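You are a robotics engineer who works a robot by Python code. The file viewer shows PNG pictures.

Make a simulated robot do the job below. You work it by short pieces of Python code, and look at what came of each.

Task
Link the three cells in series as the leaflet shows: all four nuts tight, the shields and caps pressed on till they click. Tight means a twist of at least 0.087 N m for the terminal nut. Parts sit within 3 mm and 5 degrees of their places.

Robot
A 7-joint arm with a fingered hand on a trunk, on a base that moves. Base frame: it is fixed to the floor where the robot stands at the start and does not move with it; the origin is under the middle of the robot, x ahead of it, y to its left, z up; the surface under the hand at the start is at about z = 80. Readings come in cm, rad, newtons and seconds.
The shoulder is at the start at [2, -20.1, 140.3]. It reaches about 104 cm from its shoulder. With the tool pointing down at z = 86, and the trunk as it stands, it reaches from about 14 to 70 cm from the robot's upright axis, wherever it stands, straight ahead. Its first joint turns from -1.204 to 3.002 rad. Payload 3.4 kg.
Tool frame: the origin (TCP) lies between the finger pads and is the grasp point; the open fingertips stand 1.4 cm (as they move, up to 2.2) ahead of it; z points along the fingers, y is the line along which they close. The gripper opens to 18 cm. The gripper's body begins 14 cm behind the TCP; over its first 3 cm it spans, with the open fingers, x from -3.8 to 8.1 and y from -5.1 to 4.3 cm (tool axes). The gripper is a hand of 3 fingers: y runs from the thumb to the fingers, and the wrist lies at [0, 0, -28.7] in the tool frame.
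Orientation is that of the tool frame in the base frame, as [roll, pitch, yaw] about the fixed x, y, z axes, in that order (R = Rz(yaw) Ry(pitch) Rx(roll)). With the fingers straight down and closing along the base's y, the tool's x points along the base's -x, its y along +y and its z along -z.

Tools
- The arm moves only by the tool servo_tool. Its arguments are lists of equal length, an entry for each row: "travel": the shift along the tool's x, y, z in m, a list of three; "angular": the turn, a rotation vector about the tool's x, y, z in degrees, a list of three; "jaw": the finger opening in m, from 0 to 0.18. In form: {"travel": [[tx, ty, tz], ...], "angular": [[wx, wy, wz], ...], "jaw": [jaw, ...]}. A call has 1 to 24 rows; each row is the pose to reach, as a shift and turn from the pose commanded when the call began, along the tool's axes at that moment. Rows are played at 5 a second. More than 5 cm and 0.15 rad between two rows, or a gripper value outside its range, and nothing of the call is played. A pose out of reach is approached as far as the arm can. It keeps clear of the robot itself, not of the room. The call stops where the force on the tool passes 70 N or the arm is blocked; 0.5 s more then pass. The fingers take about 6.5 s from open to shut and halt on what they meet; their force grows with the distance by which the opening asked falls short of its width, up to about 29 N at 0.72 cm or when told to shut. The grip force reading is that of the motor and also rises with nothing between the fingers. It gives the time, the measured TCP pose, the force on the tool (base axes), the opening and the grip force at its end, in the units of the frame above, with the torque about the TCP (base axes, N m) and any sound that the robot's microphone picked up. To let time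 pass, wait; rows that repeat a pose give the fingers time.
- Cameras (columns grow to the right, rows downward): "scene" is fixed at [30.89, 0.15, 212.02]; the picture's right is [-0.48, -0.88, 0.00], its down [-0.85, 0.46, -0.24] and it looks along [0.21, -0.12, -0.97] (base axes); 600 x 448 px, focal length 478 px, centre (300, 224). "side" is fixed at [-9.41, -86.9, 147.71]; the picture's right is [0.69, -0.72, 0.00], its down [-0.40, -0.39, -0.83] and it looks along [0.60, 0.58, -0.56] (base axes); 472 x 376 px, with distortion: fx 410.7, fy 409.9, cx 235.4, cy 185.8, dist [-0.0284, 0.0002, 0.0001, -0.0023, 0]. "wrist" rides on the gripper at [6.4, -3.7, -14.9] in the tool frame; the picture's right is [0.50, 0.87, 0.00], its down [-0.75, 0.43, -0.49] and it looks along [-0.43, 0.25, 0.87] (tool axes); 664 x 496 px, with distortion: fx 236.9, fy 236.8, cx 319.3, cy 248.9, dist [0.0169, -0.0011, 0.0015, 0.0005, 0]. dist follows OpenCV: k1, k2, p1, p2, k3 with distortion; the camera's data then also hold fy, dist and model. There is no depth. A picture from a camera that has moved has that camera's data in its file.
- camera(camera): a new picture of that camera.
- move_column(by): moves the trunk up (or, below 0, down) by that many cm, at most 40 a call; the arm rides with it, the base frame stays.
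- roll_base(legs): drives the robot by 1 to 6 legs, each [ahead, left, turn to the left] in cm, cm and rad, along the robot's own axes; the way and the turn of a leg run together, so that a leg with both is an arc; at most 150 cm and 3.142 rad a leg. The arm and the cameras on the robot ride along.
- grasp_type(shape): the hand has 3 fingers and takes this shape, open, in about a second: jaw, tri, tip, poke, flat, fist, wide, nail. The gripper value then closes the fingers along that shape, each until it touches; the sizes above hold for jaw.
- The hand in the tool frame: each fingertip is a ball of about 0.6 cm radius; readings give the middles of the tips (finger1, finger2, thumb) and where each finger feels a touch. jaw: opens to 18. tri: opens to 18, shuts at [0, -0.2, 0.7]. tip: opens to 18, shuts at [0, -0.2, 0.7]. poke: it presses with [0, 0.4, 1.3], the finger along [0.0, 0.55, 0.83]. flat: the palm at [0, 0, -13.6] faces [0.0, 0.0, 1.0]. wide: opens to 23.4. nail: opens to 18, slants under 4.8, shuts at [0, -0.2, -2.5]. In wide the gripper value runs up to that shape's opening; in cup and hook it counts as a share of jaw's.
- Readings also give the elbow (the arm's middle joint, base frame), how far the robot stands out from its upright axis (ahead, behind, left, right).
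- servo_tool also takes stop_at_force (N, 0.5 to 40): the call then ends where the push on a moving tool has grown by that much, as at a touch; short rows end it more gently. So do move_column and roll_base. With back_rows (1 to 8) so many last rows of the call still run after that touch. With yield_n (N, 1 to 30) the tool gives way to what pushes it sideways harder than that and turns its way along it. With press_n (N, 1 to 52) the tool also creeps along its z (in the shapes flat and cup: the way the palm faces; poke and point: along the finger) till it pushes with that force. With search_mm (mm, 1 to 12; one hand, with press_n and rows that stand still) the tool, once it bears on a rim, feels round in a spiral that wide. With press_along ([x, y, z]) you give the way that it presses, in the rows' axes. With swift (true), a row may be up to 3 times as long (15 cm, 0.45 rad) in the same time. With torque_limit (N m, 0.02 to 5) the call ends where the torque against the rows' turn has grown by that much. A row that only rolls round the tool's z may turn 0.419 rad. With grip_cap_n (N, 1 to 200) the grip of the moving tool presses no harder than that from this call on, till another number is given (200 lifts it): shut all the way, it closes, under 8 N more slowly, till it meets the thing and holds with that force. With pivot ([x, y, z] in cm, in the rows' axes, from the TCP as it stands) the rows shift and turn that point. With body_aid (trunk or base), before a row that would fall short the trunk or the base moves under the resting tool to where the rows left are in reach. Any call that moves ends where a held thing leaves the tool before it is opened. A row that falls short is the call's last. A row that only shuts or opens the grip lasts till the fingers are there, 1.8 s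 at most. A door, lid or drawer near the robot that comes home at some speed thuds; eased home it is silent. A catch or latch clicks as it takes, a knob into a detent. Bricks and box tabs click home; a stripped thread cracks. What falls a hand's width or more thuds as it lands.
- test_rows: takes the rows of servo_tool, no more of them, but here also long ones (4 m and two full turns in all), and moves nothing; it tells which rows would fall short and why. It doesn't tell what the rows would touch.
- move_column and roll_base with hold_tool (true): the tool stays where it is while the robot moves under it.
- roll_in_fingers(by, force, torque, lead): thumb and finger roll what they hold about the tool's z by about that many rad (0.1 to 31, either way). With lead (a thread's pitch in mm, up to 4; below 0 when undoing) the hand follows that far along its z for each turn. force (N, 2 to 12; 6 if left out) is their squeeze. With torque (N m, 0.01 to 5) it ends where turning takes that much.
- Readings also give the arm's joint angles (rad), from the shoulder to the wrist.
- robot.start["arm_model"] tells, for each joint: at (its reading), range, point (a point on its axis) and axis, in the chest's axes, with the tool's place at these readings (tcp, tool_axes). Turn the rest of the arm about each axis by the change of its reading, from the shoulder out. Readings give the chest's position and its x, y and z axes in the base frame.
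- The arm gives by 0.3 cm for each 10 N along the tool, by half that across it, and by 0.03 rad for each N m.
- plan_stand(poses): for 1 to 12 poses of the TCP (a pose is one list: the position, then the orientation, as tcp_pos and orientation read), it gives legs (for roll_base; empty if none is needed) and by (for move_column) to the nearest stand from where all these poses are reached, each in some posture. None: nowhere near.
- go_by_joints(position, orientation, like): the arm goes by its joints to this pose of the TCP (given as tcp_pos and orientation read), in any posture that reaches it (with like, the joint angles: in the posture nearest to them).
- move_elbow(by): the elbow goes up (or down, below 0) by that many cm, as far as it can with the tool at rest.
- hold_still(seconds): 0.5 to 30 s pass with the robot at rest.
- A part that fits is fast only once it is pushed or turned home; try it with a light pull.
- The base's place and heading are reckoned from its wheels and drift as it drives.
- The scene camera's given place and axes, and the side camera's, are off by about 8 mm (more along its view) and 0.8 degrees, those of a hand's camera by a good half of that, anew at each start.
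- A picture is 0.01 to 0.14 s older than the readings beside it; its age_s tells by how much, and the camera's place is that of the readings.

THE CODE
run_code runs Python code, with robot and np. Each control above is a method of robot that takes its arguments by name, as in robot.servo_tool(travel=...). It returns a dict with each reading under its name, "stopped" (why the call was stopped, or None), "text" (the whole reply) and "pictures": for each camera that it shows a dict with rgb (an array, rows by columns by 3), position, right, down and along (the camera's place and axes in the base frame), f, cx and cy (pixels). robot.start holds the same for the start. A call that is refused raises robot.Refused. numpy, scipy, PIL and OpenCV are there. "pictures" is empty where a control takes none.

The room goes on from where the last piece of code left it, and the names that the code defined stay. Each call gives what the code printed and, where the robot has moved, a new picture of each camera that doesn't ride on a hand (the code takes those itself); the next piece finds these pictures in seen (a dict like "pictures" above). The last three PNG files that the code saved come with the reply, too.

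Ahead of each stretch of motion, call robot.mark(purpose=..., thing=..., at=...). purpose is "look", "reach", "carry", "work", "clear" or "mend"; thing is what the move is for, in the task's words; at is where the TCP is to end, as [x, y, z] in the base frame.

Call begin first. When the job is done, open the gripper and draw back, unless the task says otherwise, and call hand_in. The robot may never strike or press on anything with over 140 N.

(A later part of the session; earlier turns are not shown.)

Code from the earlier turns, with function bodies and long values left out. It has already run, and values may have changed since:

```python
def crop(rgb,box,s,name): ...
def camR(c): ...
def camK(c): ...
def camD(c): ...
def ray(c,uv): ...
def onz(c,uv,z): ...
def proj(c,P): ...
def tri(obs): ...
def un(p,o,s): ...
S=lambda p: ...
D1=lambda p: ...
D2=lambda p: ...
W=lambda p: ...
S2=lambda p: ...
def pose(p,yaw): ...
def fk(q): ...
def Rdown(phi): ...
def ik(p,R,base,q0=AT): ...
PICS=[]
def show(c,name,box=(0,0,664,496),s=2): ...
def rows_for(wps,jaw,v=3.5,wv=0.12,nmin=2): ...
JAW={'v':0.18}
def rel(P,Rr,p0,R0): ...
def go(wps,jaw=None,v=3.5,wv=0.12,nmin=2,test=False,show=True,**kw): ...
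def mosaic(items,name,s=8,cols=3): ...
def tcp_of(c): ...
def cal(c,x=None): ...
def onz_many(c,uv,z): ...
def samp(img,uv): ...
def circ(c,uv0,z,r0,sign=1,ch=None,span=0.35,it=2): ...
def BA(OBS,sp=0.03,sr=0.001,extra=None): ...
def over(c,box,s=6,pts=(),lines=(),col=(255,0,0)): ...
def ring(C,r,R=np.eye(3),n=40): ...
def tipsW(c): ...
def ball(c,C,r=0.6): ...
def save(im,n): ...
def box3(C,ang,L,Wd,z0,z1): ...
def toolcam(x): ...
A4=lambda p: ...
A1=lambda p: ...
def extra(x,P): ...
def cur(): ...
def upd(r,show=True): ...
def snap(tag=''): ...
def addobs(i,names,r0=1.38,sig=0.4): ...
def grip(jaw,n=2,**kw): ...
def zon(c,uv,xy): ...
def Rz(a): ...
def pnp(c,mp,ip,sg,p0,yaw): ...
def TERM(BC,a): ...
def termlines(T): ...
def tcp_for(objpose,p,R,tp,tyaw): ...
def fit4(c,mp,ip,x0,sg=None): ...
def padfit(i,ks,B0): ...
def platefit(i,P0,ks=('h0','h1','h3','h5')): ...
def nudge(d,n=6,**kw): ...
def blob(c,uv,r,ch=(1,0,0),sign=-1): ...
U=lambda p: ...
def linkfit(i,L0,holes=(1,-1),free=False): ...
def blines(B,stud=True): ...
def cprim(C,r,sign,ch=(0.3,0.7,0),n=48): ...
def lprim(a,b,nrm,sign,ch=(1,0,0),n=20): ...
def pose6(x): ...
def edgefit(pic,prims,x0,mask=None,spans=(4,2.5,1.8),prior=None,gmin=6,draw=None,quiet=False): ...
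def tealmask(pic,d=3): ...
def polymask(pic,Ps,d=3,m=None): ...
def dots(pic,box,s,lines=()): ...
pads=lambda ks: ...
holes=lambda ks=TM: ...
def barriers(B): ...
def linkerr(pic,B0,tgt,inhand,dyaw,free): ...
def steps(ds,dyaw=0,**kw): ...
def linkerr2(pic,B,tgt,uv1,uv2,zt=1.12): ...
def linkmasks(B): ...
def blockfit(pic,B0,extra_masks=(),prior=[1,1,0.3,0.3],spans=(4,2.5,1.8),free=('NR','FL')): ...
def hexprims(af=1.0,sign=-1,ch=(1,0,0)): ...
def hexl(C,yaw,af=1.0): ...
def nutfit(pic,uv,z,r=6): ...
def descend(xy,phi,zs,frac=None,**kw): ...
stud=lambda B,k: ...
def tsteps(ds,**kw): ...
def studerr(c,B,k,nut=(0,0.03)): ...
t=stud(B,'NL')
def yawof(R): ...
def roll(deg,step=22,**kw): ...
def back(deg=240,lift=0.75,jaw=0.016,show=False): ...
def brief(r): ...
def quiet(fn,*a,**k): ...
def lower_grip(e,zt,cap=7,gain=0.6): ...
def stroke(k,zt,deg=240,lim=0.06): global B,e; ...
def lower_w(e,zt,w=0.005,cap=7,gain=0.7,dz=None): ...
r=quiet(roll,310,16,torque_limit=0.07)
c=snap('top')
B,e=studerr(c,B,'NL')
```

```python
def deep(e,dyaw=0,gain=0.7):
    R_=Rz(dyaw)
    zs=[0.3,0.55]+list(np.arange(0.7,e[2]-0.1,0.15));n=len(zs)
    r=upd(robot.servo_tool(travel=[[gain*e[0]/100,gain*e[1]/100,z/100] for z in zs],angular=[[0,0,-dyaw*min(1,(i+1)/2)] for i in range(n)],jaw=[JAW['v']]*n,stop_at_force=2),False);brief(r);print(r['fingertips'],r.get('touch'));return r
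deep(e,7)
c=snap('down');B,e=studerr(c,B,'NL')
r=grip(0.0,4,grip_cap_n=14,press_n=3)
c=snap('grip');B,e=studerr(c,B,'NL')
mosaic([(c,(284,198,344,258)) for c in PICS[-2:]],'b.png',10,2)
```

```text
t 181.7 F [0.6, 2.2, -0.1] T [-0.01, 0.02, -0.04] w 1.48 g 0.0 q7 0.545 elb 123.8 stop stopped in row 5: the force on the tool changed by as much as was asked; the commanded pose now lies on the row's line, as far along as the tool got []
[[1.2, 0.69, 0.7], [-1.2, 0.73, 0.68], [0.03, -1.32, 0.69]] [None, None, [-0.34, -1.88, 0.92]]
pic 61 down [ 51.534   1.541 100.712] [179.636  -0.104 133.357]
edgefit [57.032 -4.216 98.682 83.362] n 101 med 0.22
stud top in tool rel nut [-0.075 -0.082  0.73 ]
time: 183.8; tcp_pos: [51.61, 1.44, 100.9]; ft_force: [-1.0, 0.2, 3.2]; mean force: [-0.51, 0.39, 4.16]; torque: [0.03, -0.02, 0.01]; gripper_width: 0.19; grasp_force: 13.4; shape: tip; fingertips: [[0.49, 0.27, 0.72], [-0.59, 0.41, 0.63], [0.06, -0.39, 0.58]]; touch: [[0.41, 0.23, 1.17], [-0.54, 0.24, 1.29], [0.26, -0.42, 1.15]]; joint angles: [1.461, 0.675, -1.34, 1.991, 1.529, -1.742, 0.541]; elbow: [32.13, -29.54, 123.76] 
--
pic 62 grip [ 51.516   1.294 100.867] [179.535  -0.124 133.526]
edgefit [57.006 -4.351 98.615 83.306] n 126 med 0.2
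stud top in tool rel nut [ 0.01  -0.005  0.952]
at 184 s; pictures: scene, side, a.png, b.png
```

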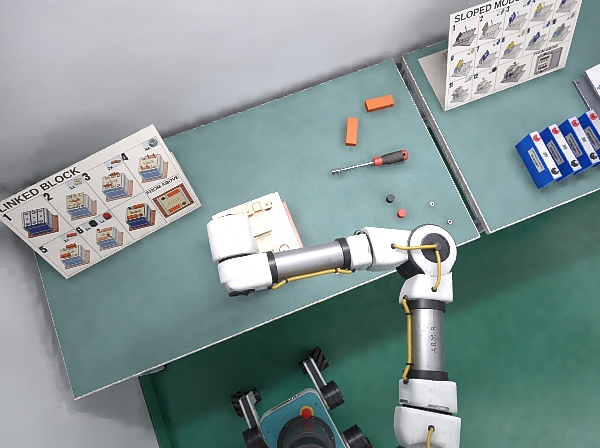

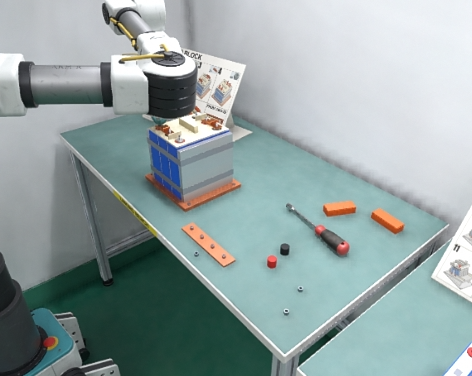

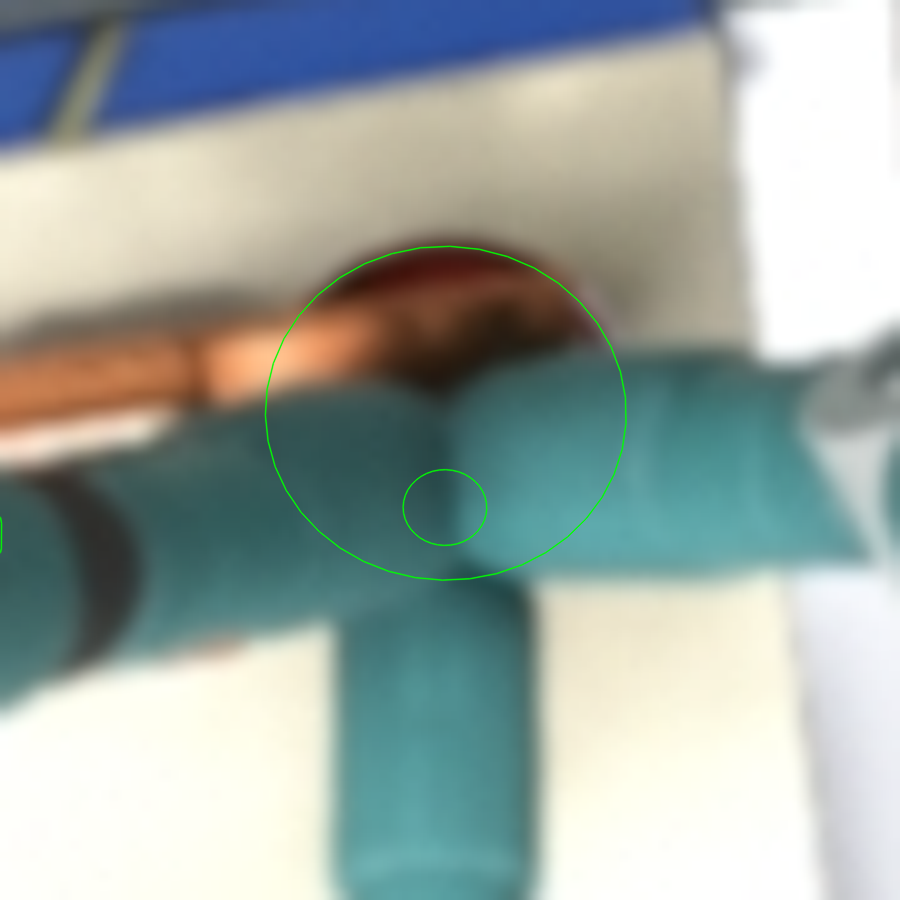

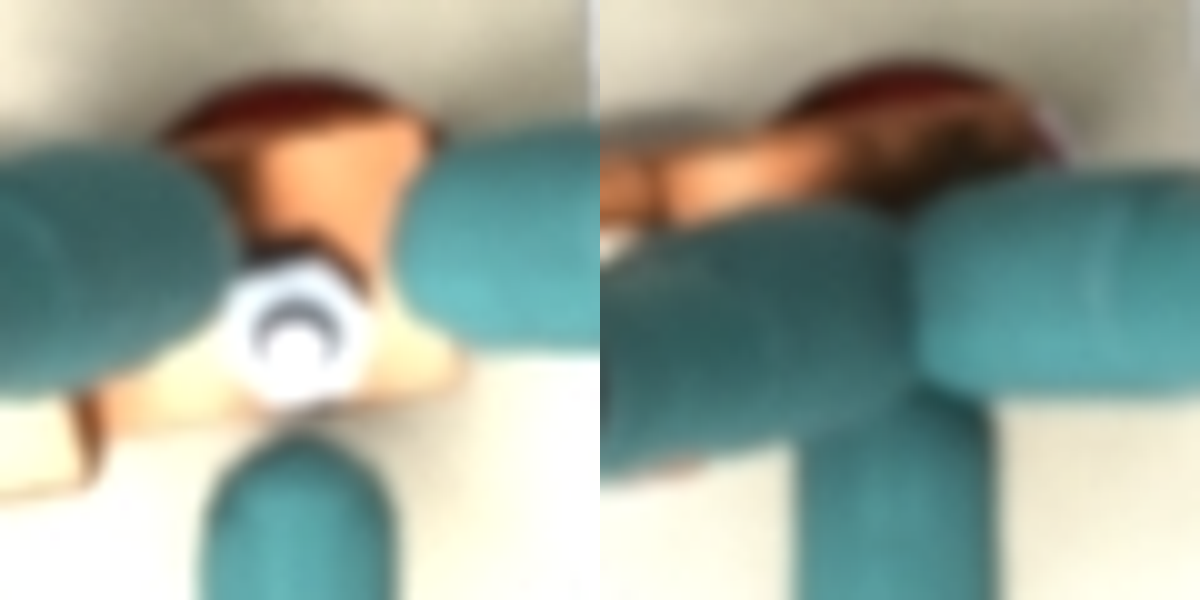

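```python
robot.mark(purpose='mend',thing='terminal nut',at=[t[0],t[1],100.3])
JAW['v']=0.013
r=quiet(roll,10,3.5);brief(r);print(r['fingertips'],r.get('touch'))
c=snap('top');B,e=studerr(c,B,'NL')
tsteps([(0.6*e[0],0.6*e[1],z) for z in np.linspace(0.15,e[2]-0.2,5)],stop_at_force=4)
c=snap('down');B,e=studerr(c,B,'NL')
mosaic([(c,(284,198,344,258)) for c in PICS[-2:]],'b.png',10,2)
```

```text
t 185.0 F [0.7, -0.1, 0.3] T [0.0, -0.01, 0.04] w 1.33 g 0.0 q7 0.721 elb 123.36 stop None []
[[1.21, 0.69, 0.67], [-1.13, 0.57, 0.7], [0.0, -1.31, 0.74]] None
pic 63 top [ 51.529   1.236 100.701] [179.402   0.197 123.56 ]
edgefit [57.008 -4.426 98.645 83.196] n 133 med 0.21
stud top in tool rel nut [ 0.016 -0.012  0.756]
time: 186.3; tcp_pos: [51.47, 1.27, 100.43]; ft_force: [-0.2, 0.2, 2.6]; torque: [-0.03, 0.0, -0.01]; gripper_width: 1.33; grasp_force: 0.0; shape: tip; fingertips: [[1.21, 0.69, 0.67], [-1.13, 0.57, 0.7], [0.0, -1.31, 0.74]]; touch: [-, -, [-0.24, -1.46, 1.23]]; joint angles: [1.447, 0.677, -1.34, 2.0, 1.513, -1.738, 0.721]; elbow: [32.0, -29.49, 123.55] 
--
pic 64 down [ 51.534   1.213 100.304] [179.385   0.032 123.472]
edgefit [57.075 -4.415 98.595 83.51 ] n 131 med 0.21
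stud top in tool rel nut [-0.    0.02  0.41]
at 186 s; pictures: scene, side, a.png, b.png
```

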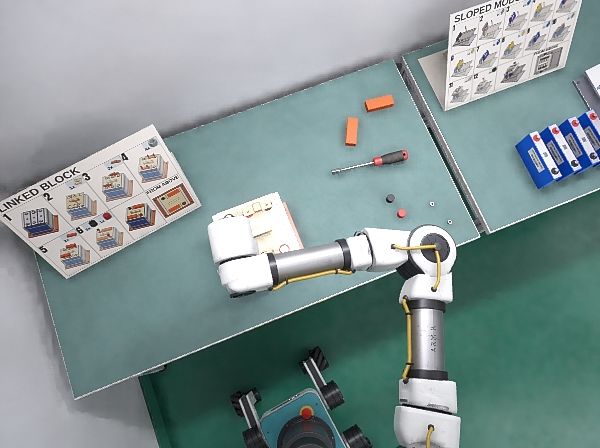

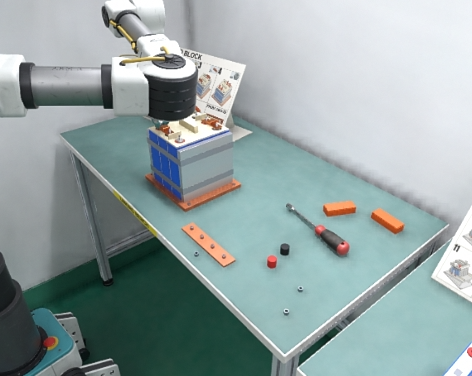

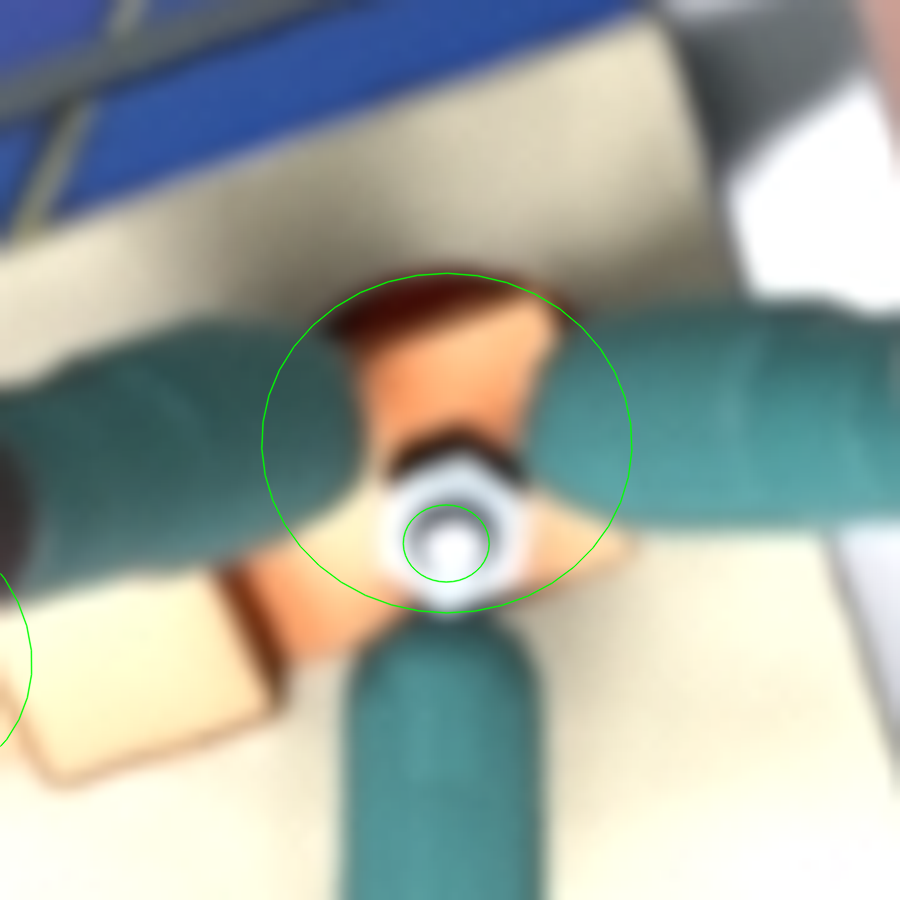

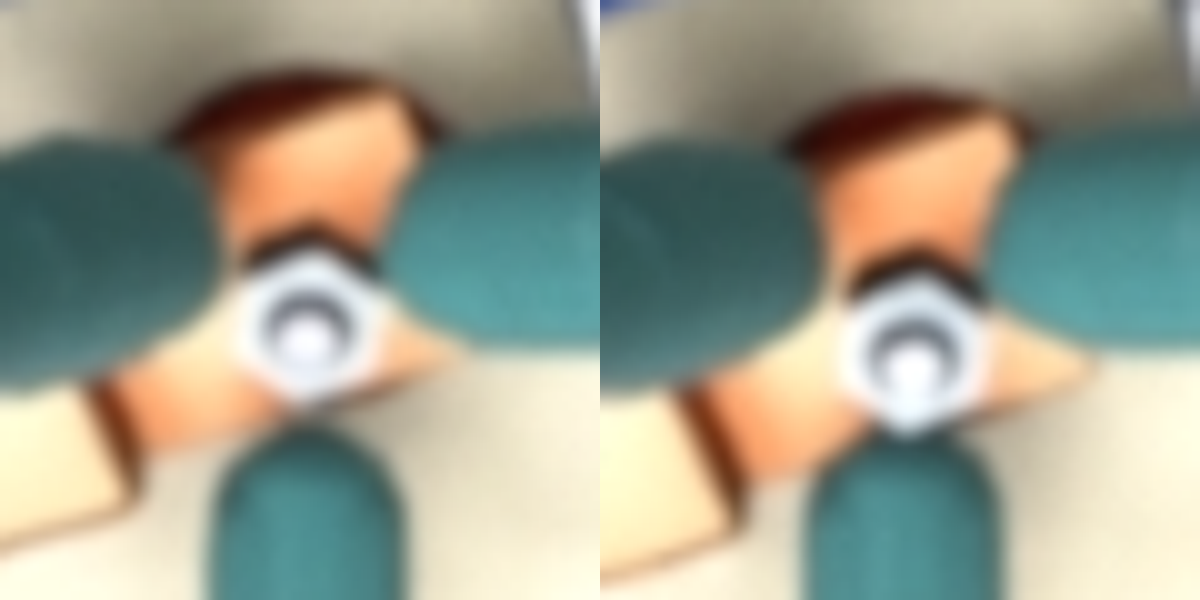

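```python
robot.mark(purpose='work',thing='terminal nut',at=[t[0],t[1],100.3])
JAW['v']=0.0
r=upd(robot.servo_tool(travel=[[0,0,0]]*5,angular=[[0,0,a] for a in (-5,-10,-10,-10,-10)],jaw=[0.013,0.013,0.013,0,0],grip_cap_n=12))
c=snap('grip');B,e=studerr(c,B,'NL')
mosaic([(c,(284,198,344,258)) for c in PICS[-2:]],'b.png',10,2)
```

```text
time: 188.7; tcp_pos: [51.23, 1.17, 100.29]; ft_force: [-4.9, -0.9, 2.8]; mean force: [-4.08, 1.65, 3.72]; torque: [-0.04, 0.05, -0.03]; gripper_width: 0.77; grasp_force: 12.0; shape: tip; fingertips: [[0.71, 0.33, 0.64], [-0.82, 0.77, 0.67], [0.01, -0.67, 0.69]]; touch: [[0.42, 0.18, 0.63], [-0.59, 0.43, 0.71], [-0.01, -0.55, 0.71]]; joint angles: [1.449, 0.672, -1.342, 1.988, 1.52, -1.745, 0.543]; elbow: [32.0, -29.56, 123.31] 
--
pic 65 grip [ 51.263   1.304 100.307] [-179.92    -0.067  133.264]
edgefit [56.934 -4.356 98.643 83.41 ] n 100 med 0.31
stud top in tool rel nut [-0.122  0.11   0.364]
at 189 s; pictures: scene, side, a.png, b.png
```

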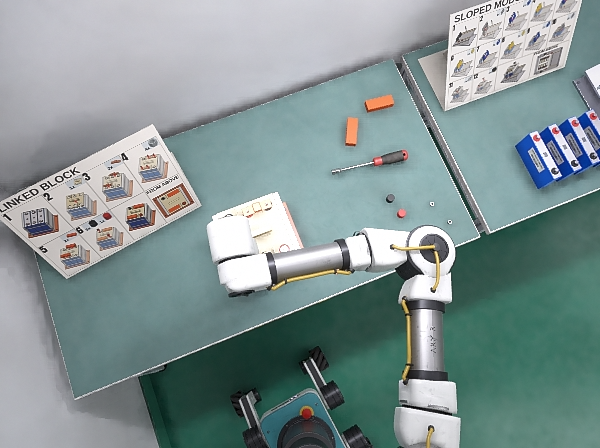

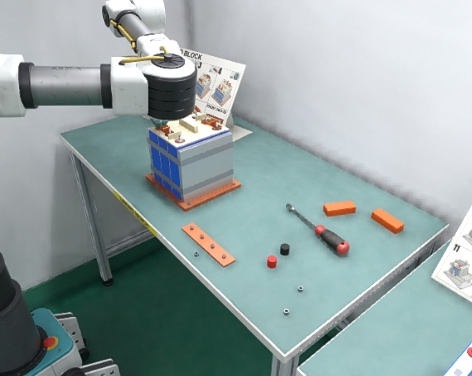

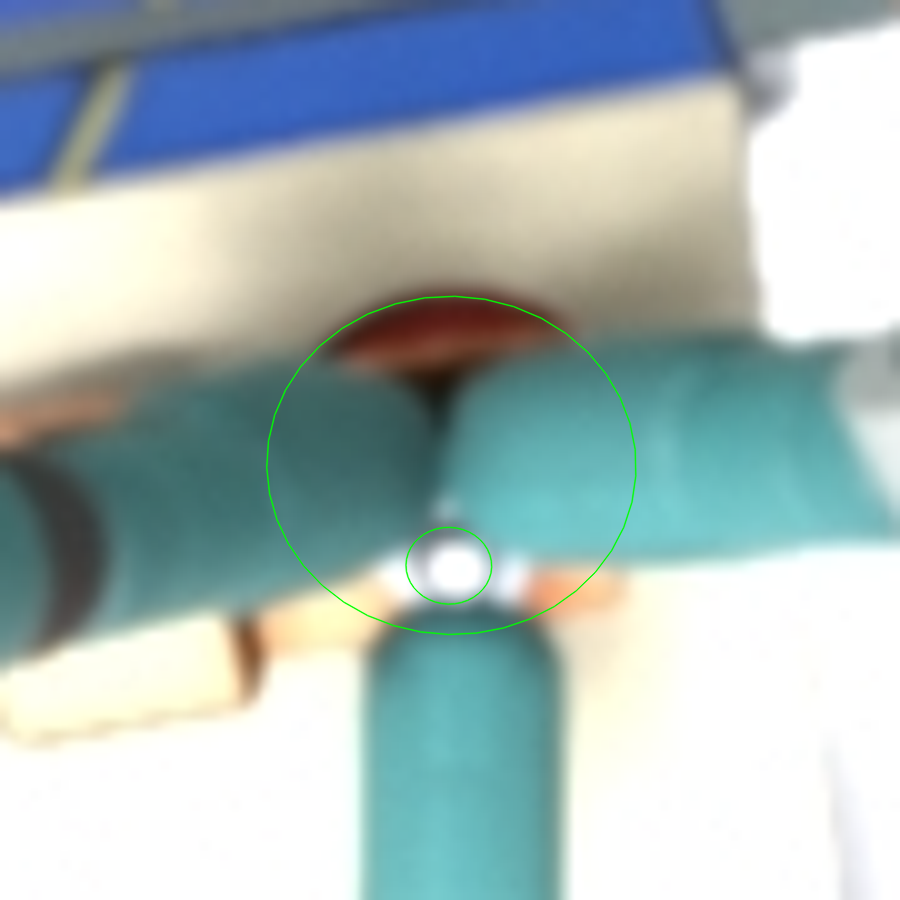

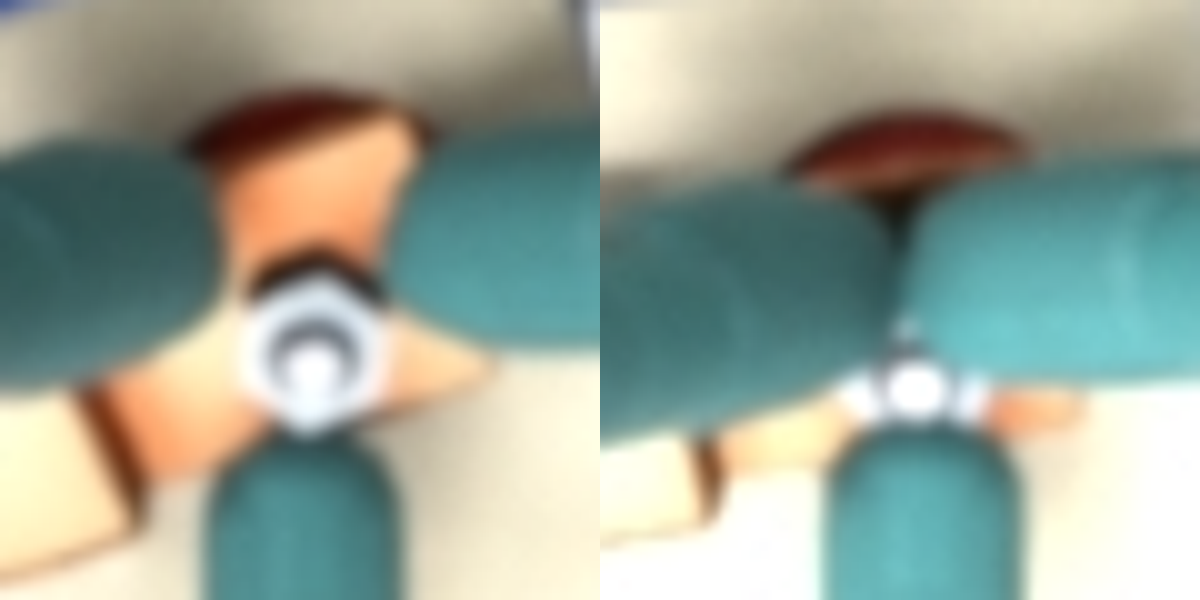

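```python
for k_ in range(2):
    r=quiet(roll,20,3,torque_limit=0.16);brief(r);print(r['fingertips'],r.get('touch'))
    c=snap('twist');B,e=studerr(c,B,'NL')
    if r['stopped'] or r['torque'][2]>0.13: break
mosaic([(c,(284,198,344,258)) for c in PICS[-2:]],'b.png',10,2)
```

```text
t 190.7 F [-2.9, 4.0, 3.2] T [0.02, 0.02, 0.08] w 0.64 g 12.4 q7 0.887 elb 122.89 stop None []
[[0.52, 0.02, 0.51], [-0.82, 0.77, 0.67], [0.01, -0.67, 0.69]] [[0.18, 0.06, 0.66], [-0.85, 0.35, 0.73], [-0.12, -0.38, 0.69]]
pic 66 twist [ 51.362   1.644 100.272] [179.637  -0.285 113.902]
edgefit [57.036 -4.217 98.597 83.378] n 150 med 0.25
stud top in tool rel nut [-0.254  0.065  0.374]
t 192.8 F [-4.3, 1.7, 8.6] T [0.0, 0.05, 0.0] w 0.42 g 12.0 q7 1.237 elb 122.85 stop None []
[[0.42, 0.43, 0.48], [-0.57, -0.61, 0.46], [0.07, -0.32, 0.43]] None
pic 67 twist [ 51.38    1.48  100.663] [179.704  -0.508  93.575]
edgefit [57.013 -4.254 98.68  83.338] n 139 med 0.19
stud top in tool rel nut [-0.076  0.116  0.683]
at 193 s; pictures: scene, side, a.png, b.png
```

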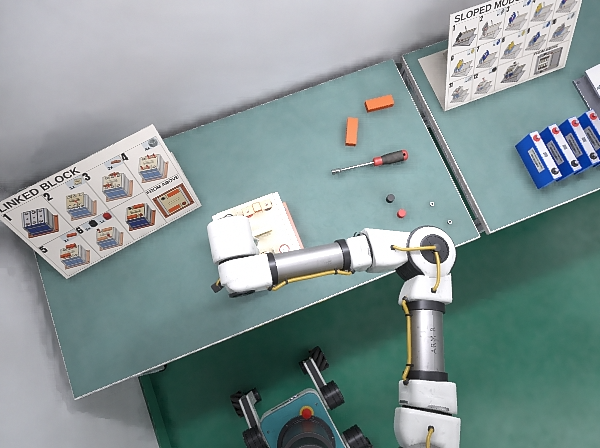

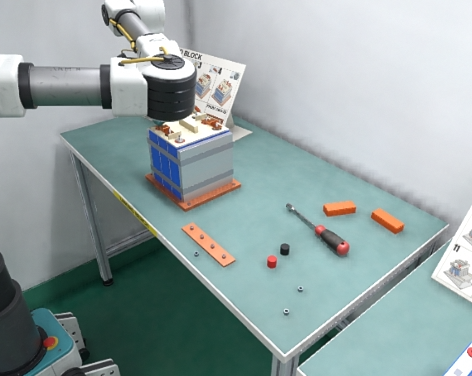

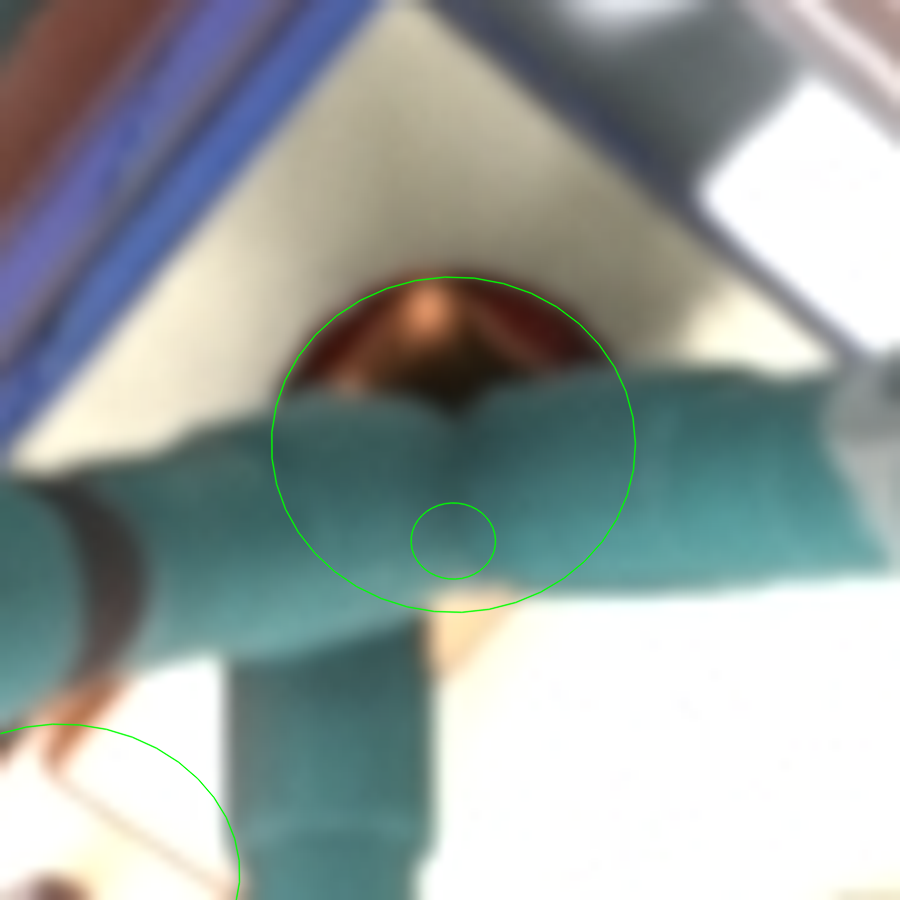

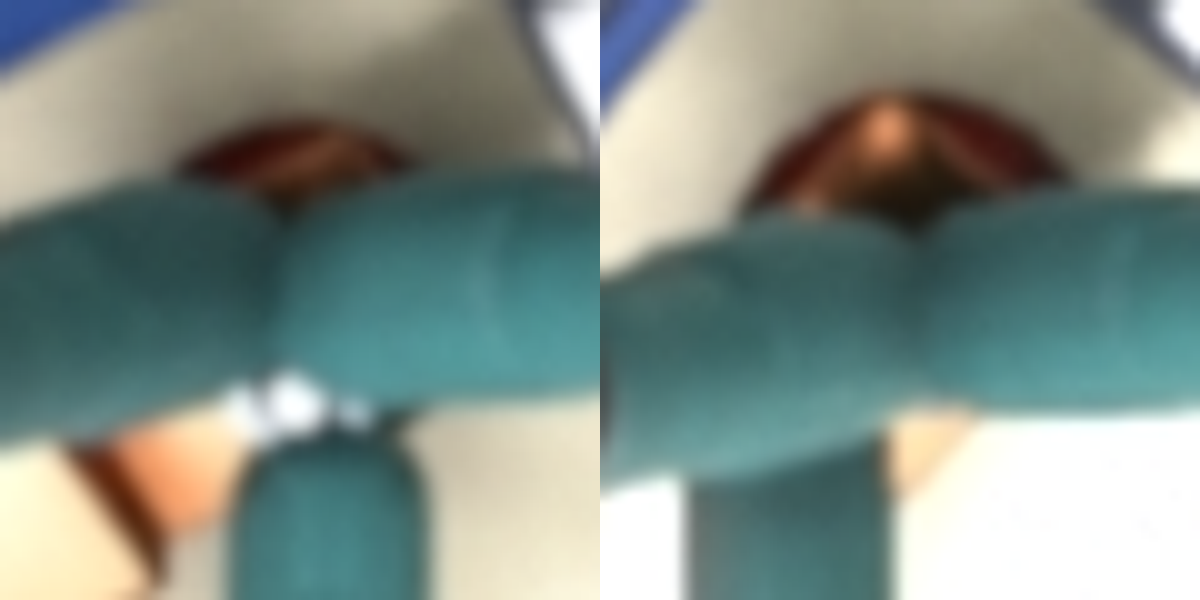

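```python
back(30,0.5,0.013)
c=snap('top');B,e=studerr(c,B,'NL')
def hexang(pic,C,ch=(-1,0,1.2)):
    c=cal(pic);g=pic['rgb'].astype(float)@np.array(ch,float)
    best=None
    th=np.radians(np.arange(0,360,4))
    def score(x):
        r=0.52/np.cos((th-np.radians(x[2])+np.pi/6)%(np.pi/3)-np.pi/6);U=np.c_[np.cos(th),np.sin(th),0*th];Cc=C+[x[0],x[1],0]
        rgb=pic['rgb'].astype(float)
        a=proj(c,Cc+U*(r-0.07)[:,None]);b=proj(c,Cc+U*(r+0.07)[:,None])
        return np.sqrt(np.clip(samp(rgb[...,2],a)-samp(rgb[...,2],b),0,None)+1).mean()
    from scipy.optimize import minimize
    res=[minimize(lambda x:-score([x[0],x[1],x[2]*100]),[0,0,a/100],method='Nelder-Mead',options=dict(initial_simplex=[[0,0,a/100],[.05,0,a/100],[0,.05,a/100],[0,0,a/100+.08]],xatol=1e-3,fatol=1e-3)) for a in (0,20,40)]
    s=min(res,key=lambda s:s.fun);fl=(s.x[2]*100)%60;print('hex centre shift',s.x[:2],'flat normal',round(fl,1),'-> aligned phi mod 60',round((fl+30)%60,1));return C+[s.x[0],s.x[1],0],fl
def nutview(pic,B,k,h=1.08):
    Bk=quiet(blockfit,pic,B);C,fl=hexang(pic,stud(Bk,k)+[0,0,h]);u=np.round(proj(cal(pic),C)[0]).astype(int)
    return over(pic,(u[0]-18,u[1]-18,u[0]+18,u[1]+18),14,(),[hexl(C,fl,1.04)]),fl
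save(np.hstack([nutview(PICS[i],B,'NL')[0] for i in (60,63,len(PICS)-1)]),'b.png')
```

```text
t 195.6 F [0.4, 0.5, -0.1] T [-0.01, 0.02, 0.01] w 1.27 g 0.1 q7 0.714 elb 123.25 stop None []
pic 68 top [ 51.55    1.358 100.543] [179.552   0.126 123.806]
edgefit [57.07  -4.266 98.468 83.52 ] n 130 med 0.22
stud top in tool rel nut [0.015 0.001 0.776]
hex centre shift [ 0.028 -0.006] flat normal 52.3 -> aligned phi mod 60 22.3
hex centre shift [0.036 0.019] flat normal 55.8 -> aligned phi mod 60 25.8
hex centre shift [0.047 0.011] flat normal 54.0 -> aligned phi mod 60 24.0
at 196 s; pictures: scene, side, a.png, b.png
```

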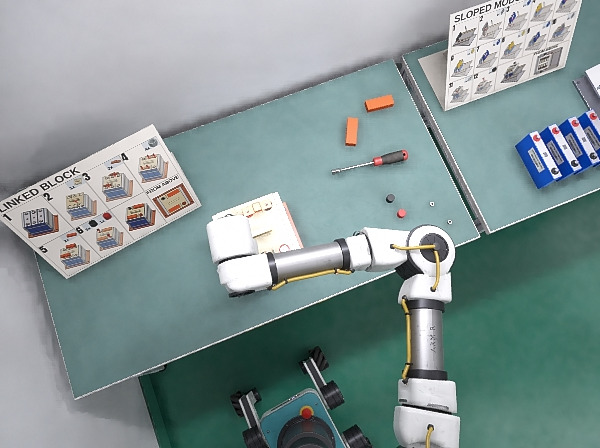

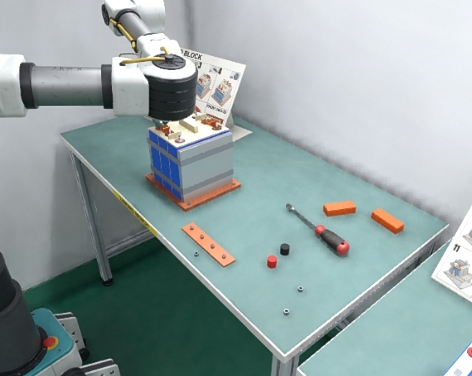

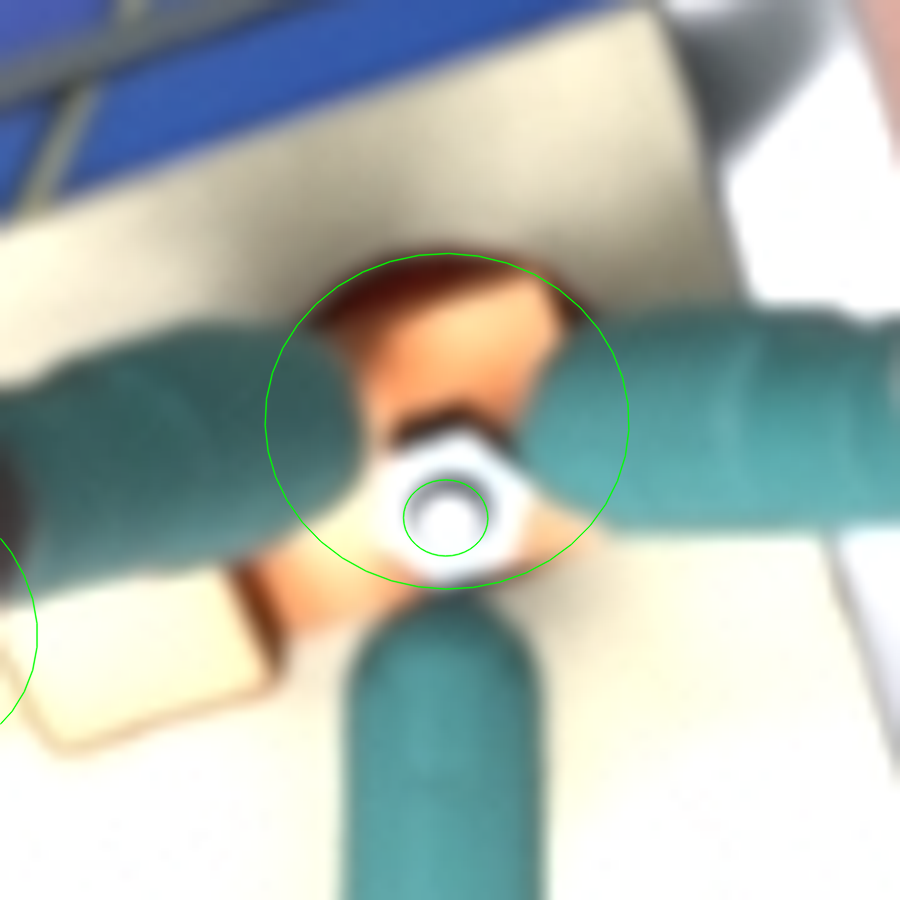

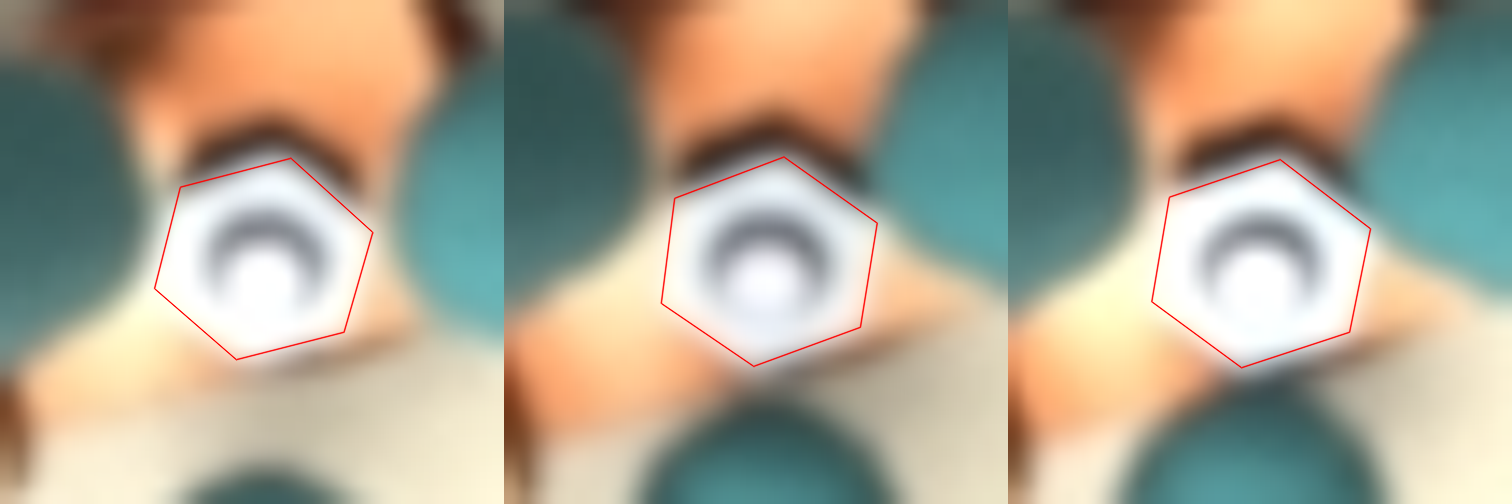

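```python
r=quiet(tsteps,[(0,0,z) for z in (0.15,0.3,0.42)],stop_at_force=4);brief(r)
r=quiet(grip,0.0,2,grip_cap_n=4);brief(r);print(r['fingertips'],r.get('touch'))
r=quiet(grip,0.0,4,press_n=9);brief(r);print(r['fingertips'],r.get('touch'))
c=snap('grip');B,e=studerr(c,B,'NL')
r=quiet(grip,0.0,2,grip_cap_n=20);brief(r);print(r['fingertips'],r.get('touch'))
c=snap('grip');B,e=studerr(c,B,'NL')
mosaic([(c,(284,198,344,258)) for c in PICS[-2:]],'b.png',10,2)
```

```text
t 196.7 F [1.1, -0.1, 1.8] T [-0.02, 0.0, 0.03] w 1.28 g 0.1 q7 0.717 elb 122.86 stop None []
t 197.9 F [1.6, 2.0, 2.1] T [0.06, 0.02, -0.02] w 0.8 g 3.6 q7 0.716 elb 122.86 stop None []
[[0.97, 0.6, 0.81], [-0.87, 0.6, 0.71], [-0.03, -0.89, 0.74]] [[1.22, 0.22, 1.57], [-0.56, 0.29, 0.85], [0.03, -0.47, 0.77]]
t 198.9 F [0.7, 1.6, 8.4] T [0.12, -0.03, 0.02] w 0.84 g 3.8 q7 0.712 elb 122.62 stop None []
[[1.06, 0.48, 0.78], [-0.87, 0.6, 0.71], [0.09, -1.03, 0.77]] [[1.24, 0.2, 1.46], [-0.66, 0.27, 1.01], [-0.01, -0.57, 0.75]]
pic 69 grip [ 51.457   1.295 100.299] [179.388  -0.015 123.658]
edgefit [56.955 -4.436 98.585 83.553] n 129 med 0.29
stud top in tool rel nut [-0.064 -0.079  0.413]
t 199.7 F [-2.2, 0.1, 8.7] T [-0.04, -0.01, -0.05] w 0.99 g 20.3 q7 0.714 elb 122.62 stop None []
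[[0.77, 0.21, 0.58], [-0.74, 0.76, 0.8], [-0.05, -0.66, 0.52]] [[0.45, 0.2, 0.59], [-0.53, 0.45, 0.74], [0.01, -0.42, 0.6]]
pic 70 grip [ 51.481   1.352 100.303] [179.479   0.08  123.659]
edgefit [57.049 -4.257 98.681 83.385] n 128 med 0.25
stud top in tool rel nut [0.005 0.071 0.323]
at 200 s; pictures: scene, side, a.png, b.png
```

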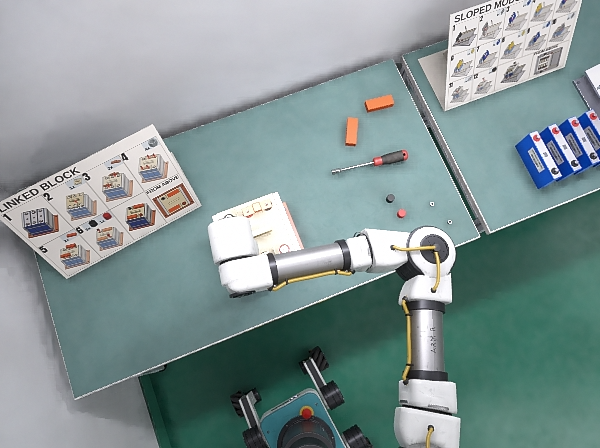

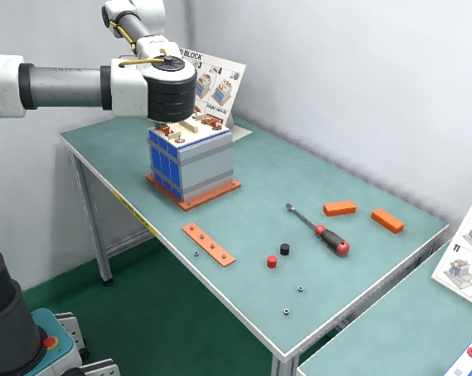

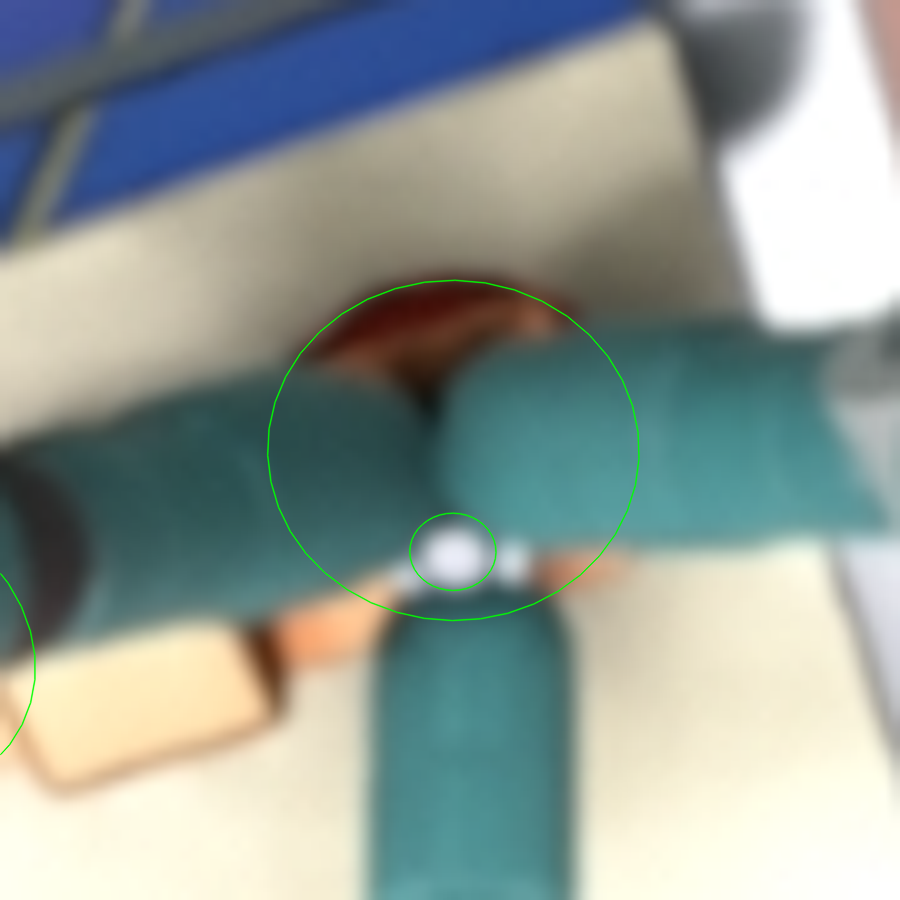

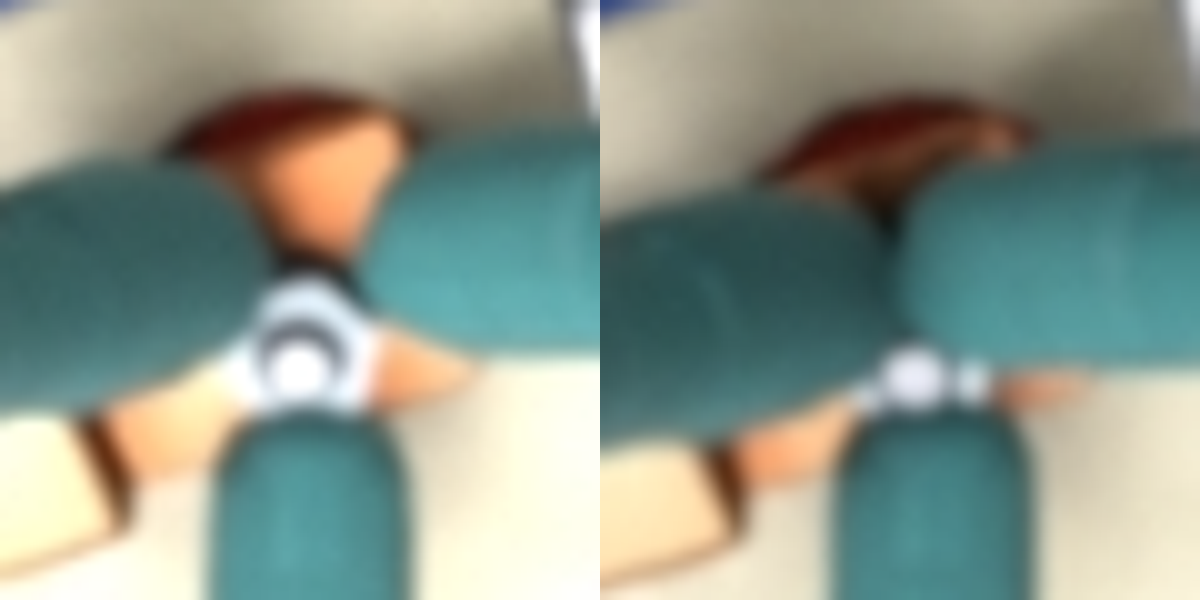

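```python
for k_ in range(2):
    r=quiet(roll,13,4.5,torque_limit=0.21);brief(r);print(r['fingertips'],r.get('touch'))
    c=snap('twist');B,e=studerr(c,B,'NL')
    if r['stopped'] or r['torque'][2]>0.15: break
mosaic([(c,(284,198,344,258)) for c in PICS[-2:]],'b.png',10,2)
```

```text
t 200.9 F [-10.6, -6.8, 7.7] T [-0.1, 0.13, -0.01] w 0.55 g 0.1 q7 0.942 elb 122.65 stop None []
[[0.51, -1.35, 0.24], [1.43, 0.15, -0.13], [0.0, 0.01, 0.07]] [None, None, [0.12, -0.31, 0.49]]
pic 71 twist [ 51.113   0.891 100.265] [179.772   0.179 110.431]
edgefit [57.1   -4.318 98.759 83.211] n 163 med 0.2
stud top in tool rel nut [0.266 0.624 0.207]
t 202.2 F [-2.3, -1.1, 6.4] T [-0.01, 0.02, -0.02] w 0.01 g 3.0 q7 1.002 elb 122.62 stop stopped in row 1: the held thing left the tool; the commanded pose is now the measured one []
[[0.17, -1.61, 0.28], [1.62, -0.07, 0.04], [0.04, 0.14, 0.25]] [None, None, [0.2, -0.31, 0.17]]
pic 72 twist [ 51.027   0.964 100.26 ] [179.926   0.139 107.438]
edgefit [56.946 -4.28  98.58  83.428] n 138 med 0.2
stud top in tool rel nut [0.273 0.507 0.38 ]
at 202 s; pictures: scene, side, a.png, b.png
```

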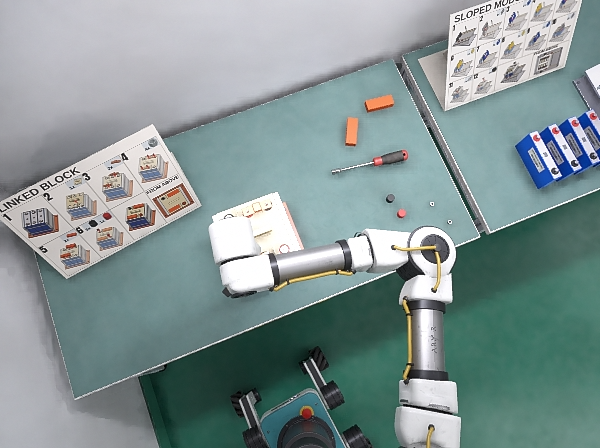

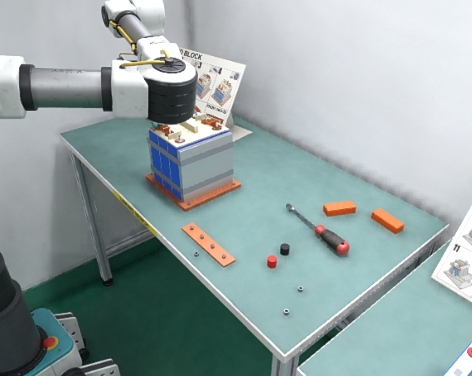

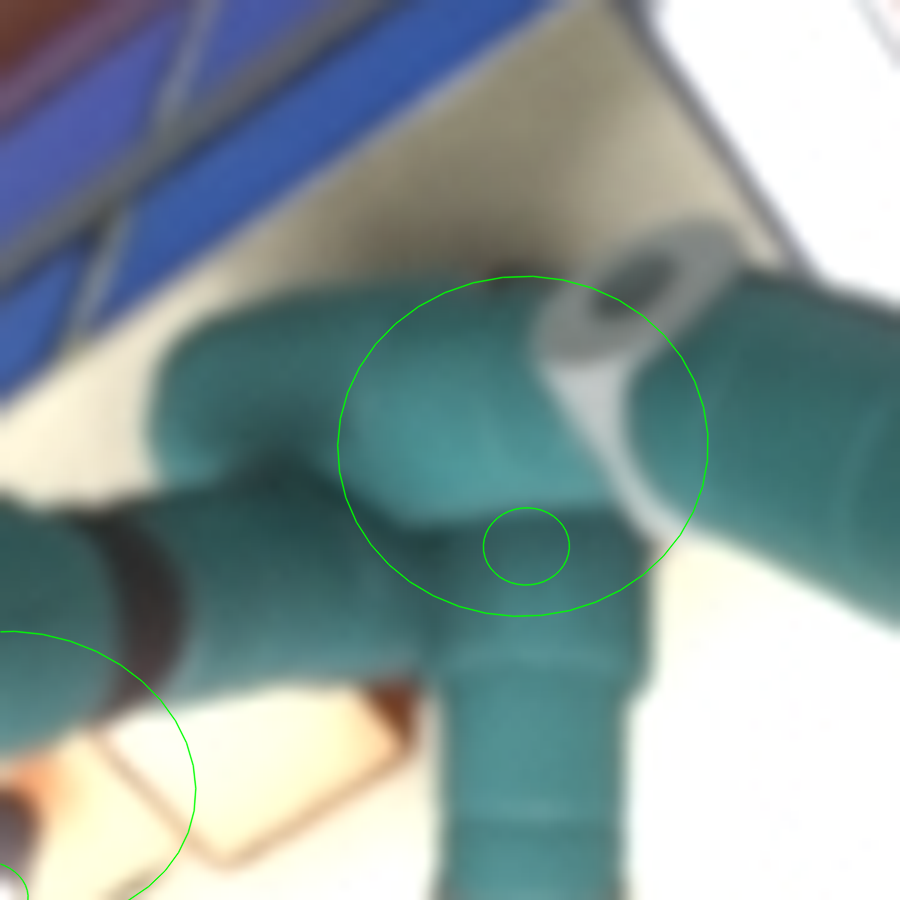

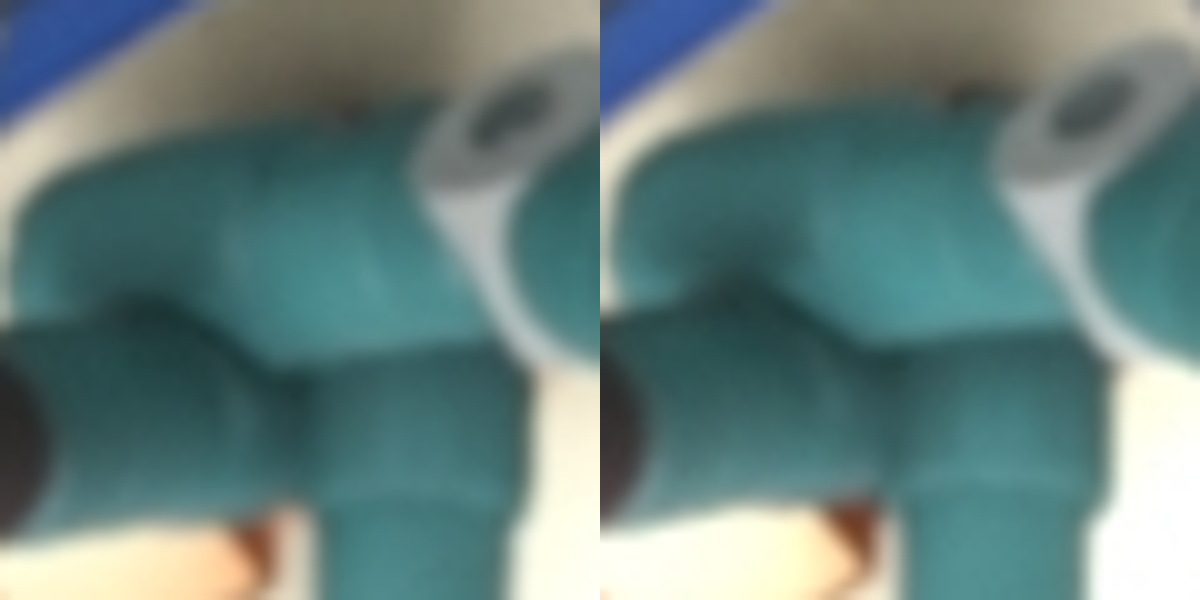

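```python
robot.mark(purpose='clear',thing='terminal nut',at=[51.5,1.3,103.5])
JAW['v']=0.025
r=upd(robot.servo_tool(travel=[[0,0,-z/100] for z in (0.4,1,1.8,2.6,3.2,3.2)],angular=[[0,0,0]]*6,jaw=[0.025]*6,grip_cap_n=6))
c=snap('afterA');B,e=studerr(c,B,'NL');im,fl=nutview(c,B,'NL');save(im,'b.png');show(c,'a.png')
```

```text
time: 203.9; tcp_pos: [51.21, 1.2, 103.35]; ft_force: [0.2, -0.3, 1.0]; torque: [-0.04, -0.02, 0.0]; gripper_width: 2.45; grasp_force: 0.0; shape: tip; fingertips: [[1.56, 0.85, 0.74], [-1.71, 0.97, 0.71], [-0.07, -1.78, 0.76]]; joint angles: [1.518, 0.679, -1.349, 1.997, 1.585, -1.754, 1.011]; elbow: [32.29, -29.71, 125.84] 
--
pic 73 afterA [ 51.268   1.076 103.35 ] [179.885   0.019 107.322]
edgefit [57.124 -4.391 98.649 83.342] n 182 med 0.21
stud top in tool rel nut [0.086 0.385 3.401]
hex centre shift [ 0.064 -0.004] flat normal 20.5 -> aligned phi mod 60 50.5
at 204 s; pictures: scene, side, b.png, a.png
```

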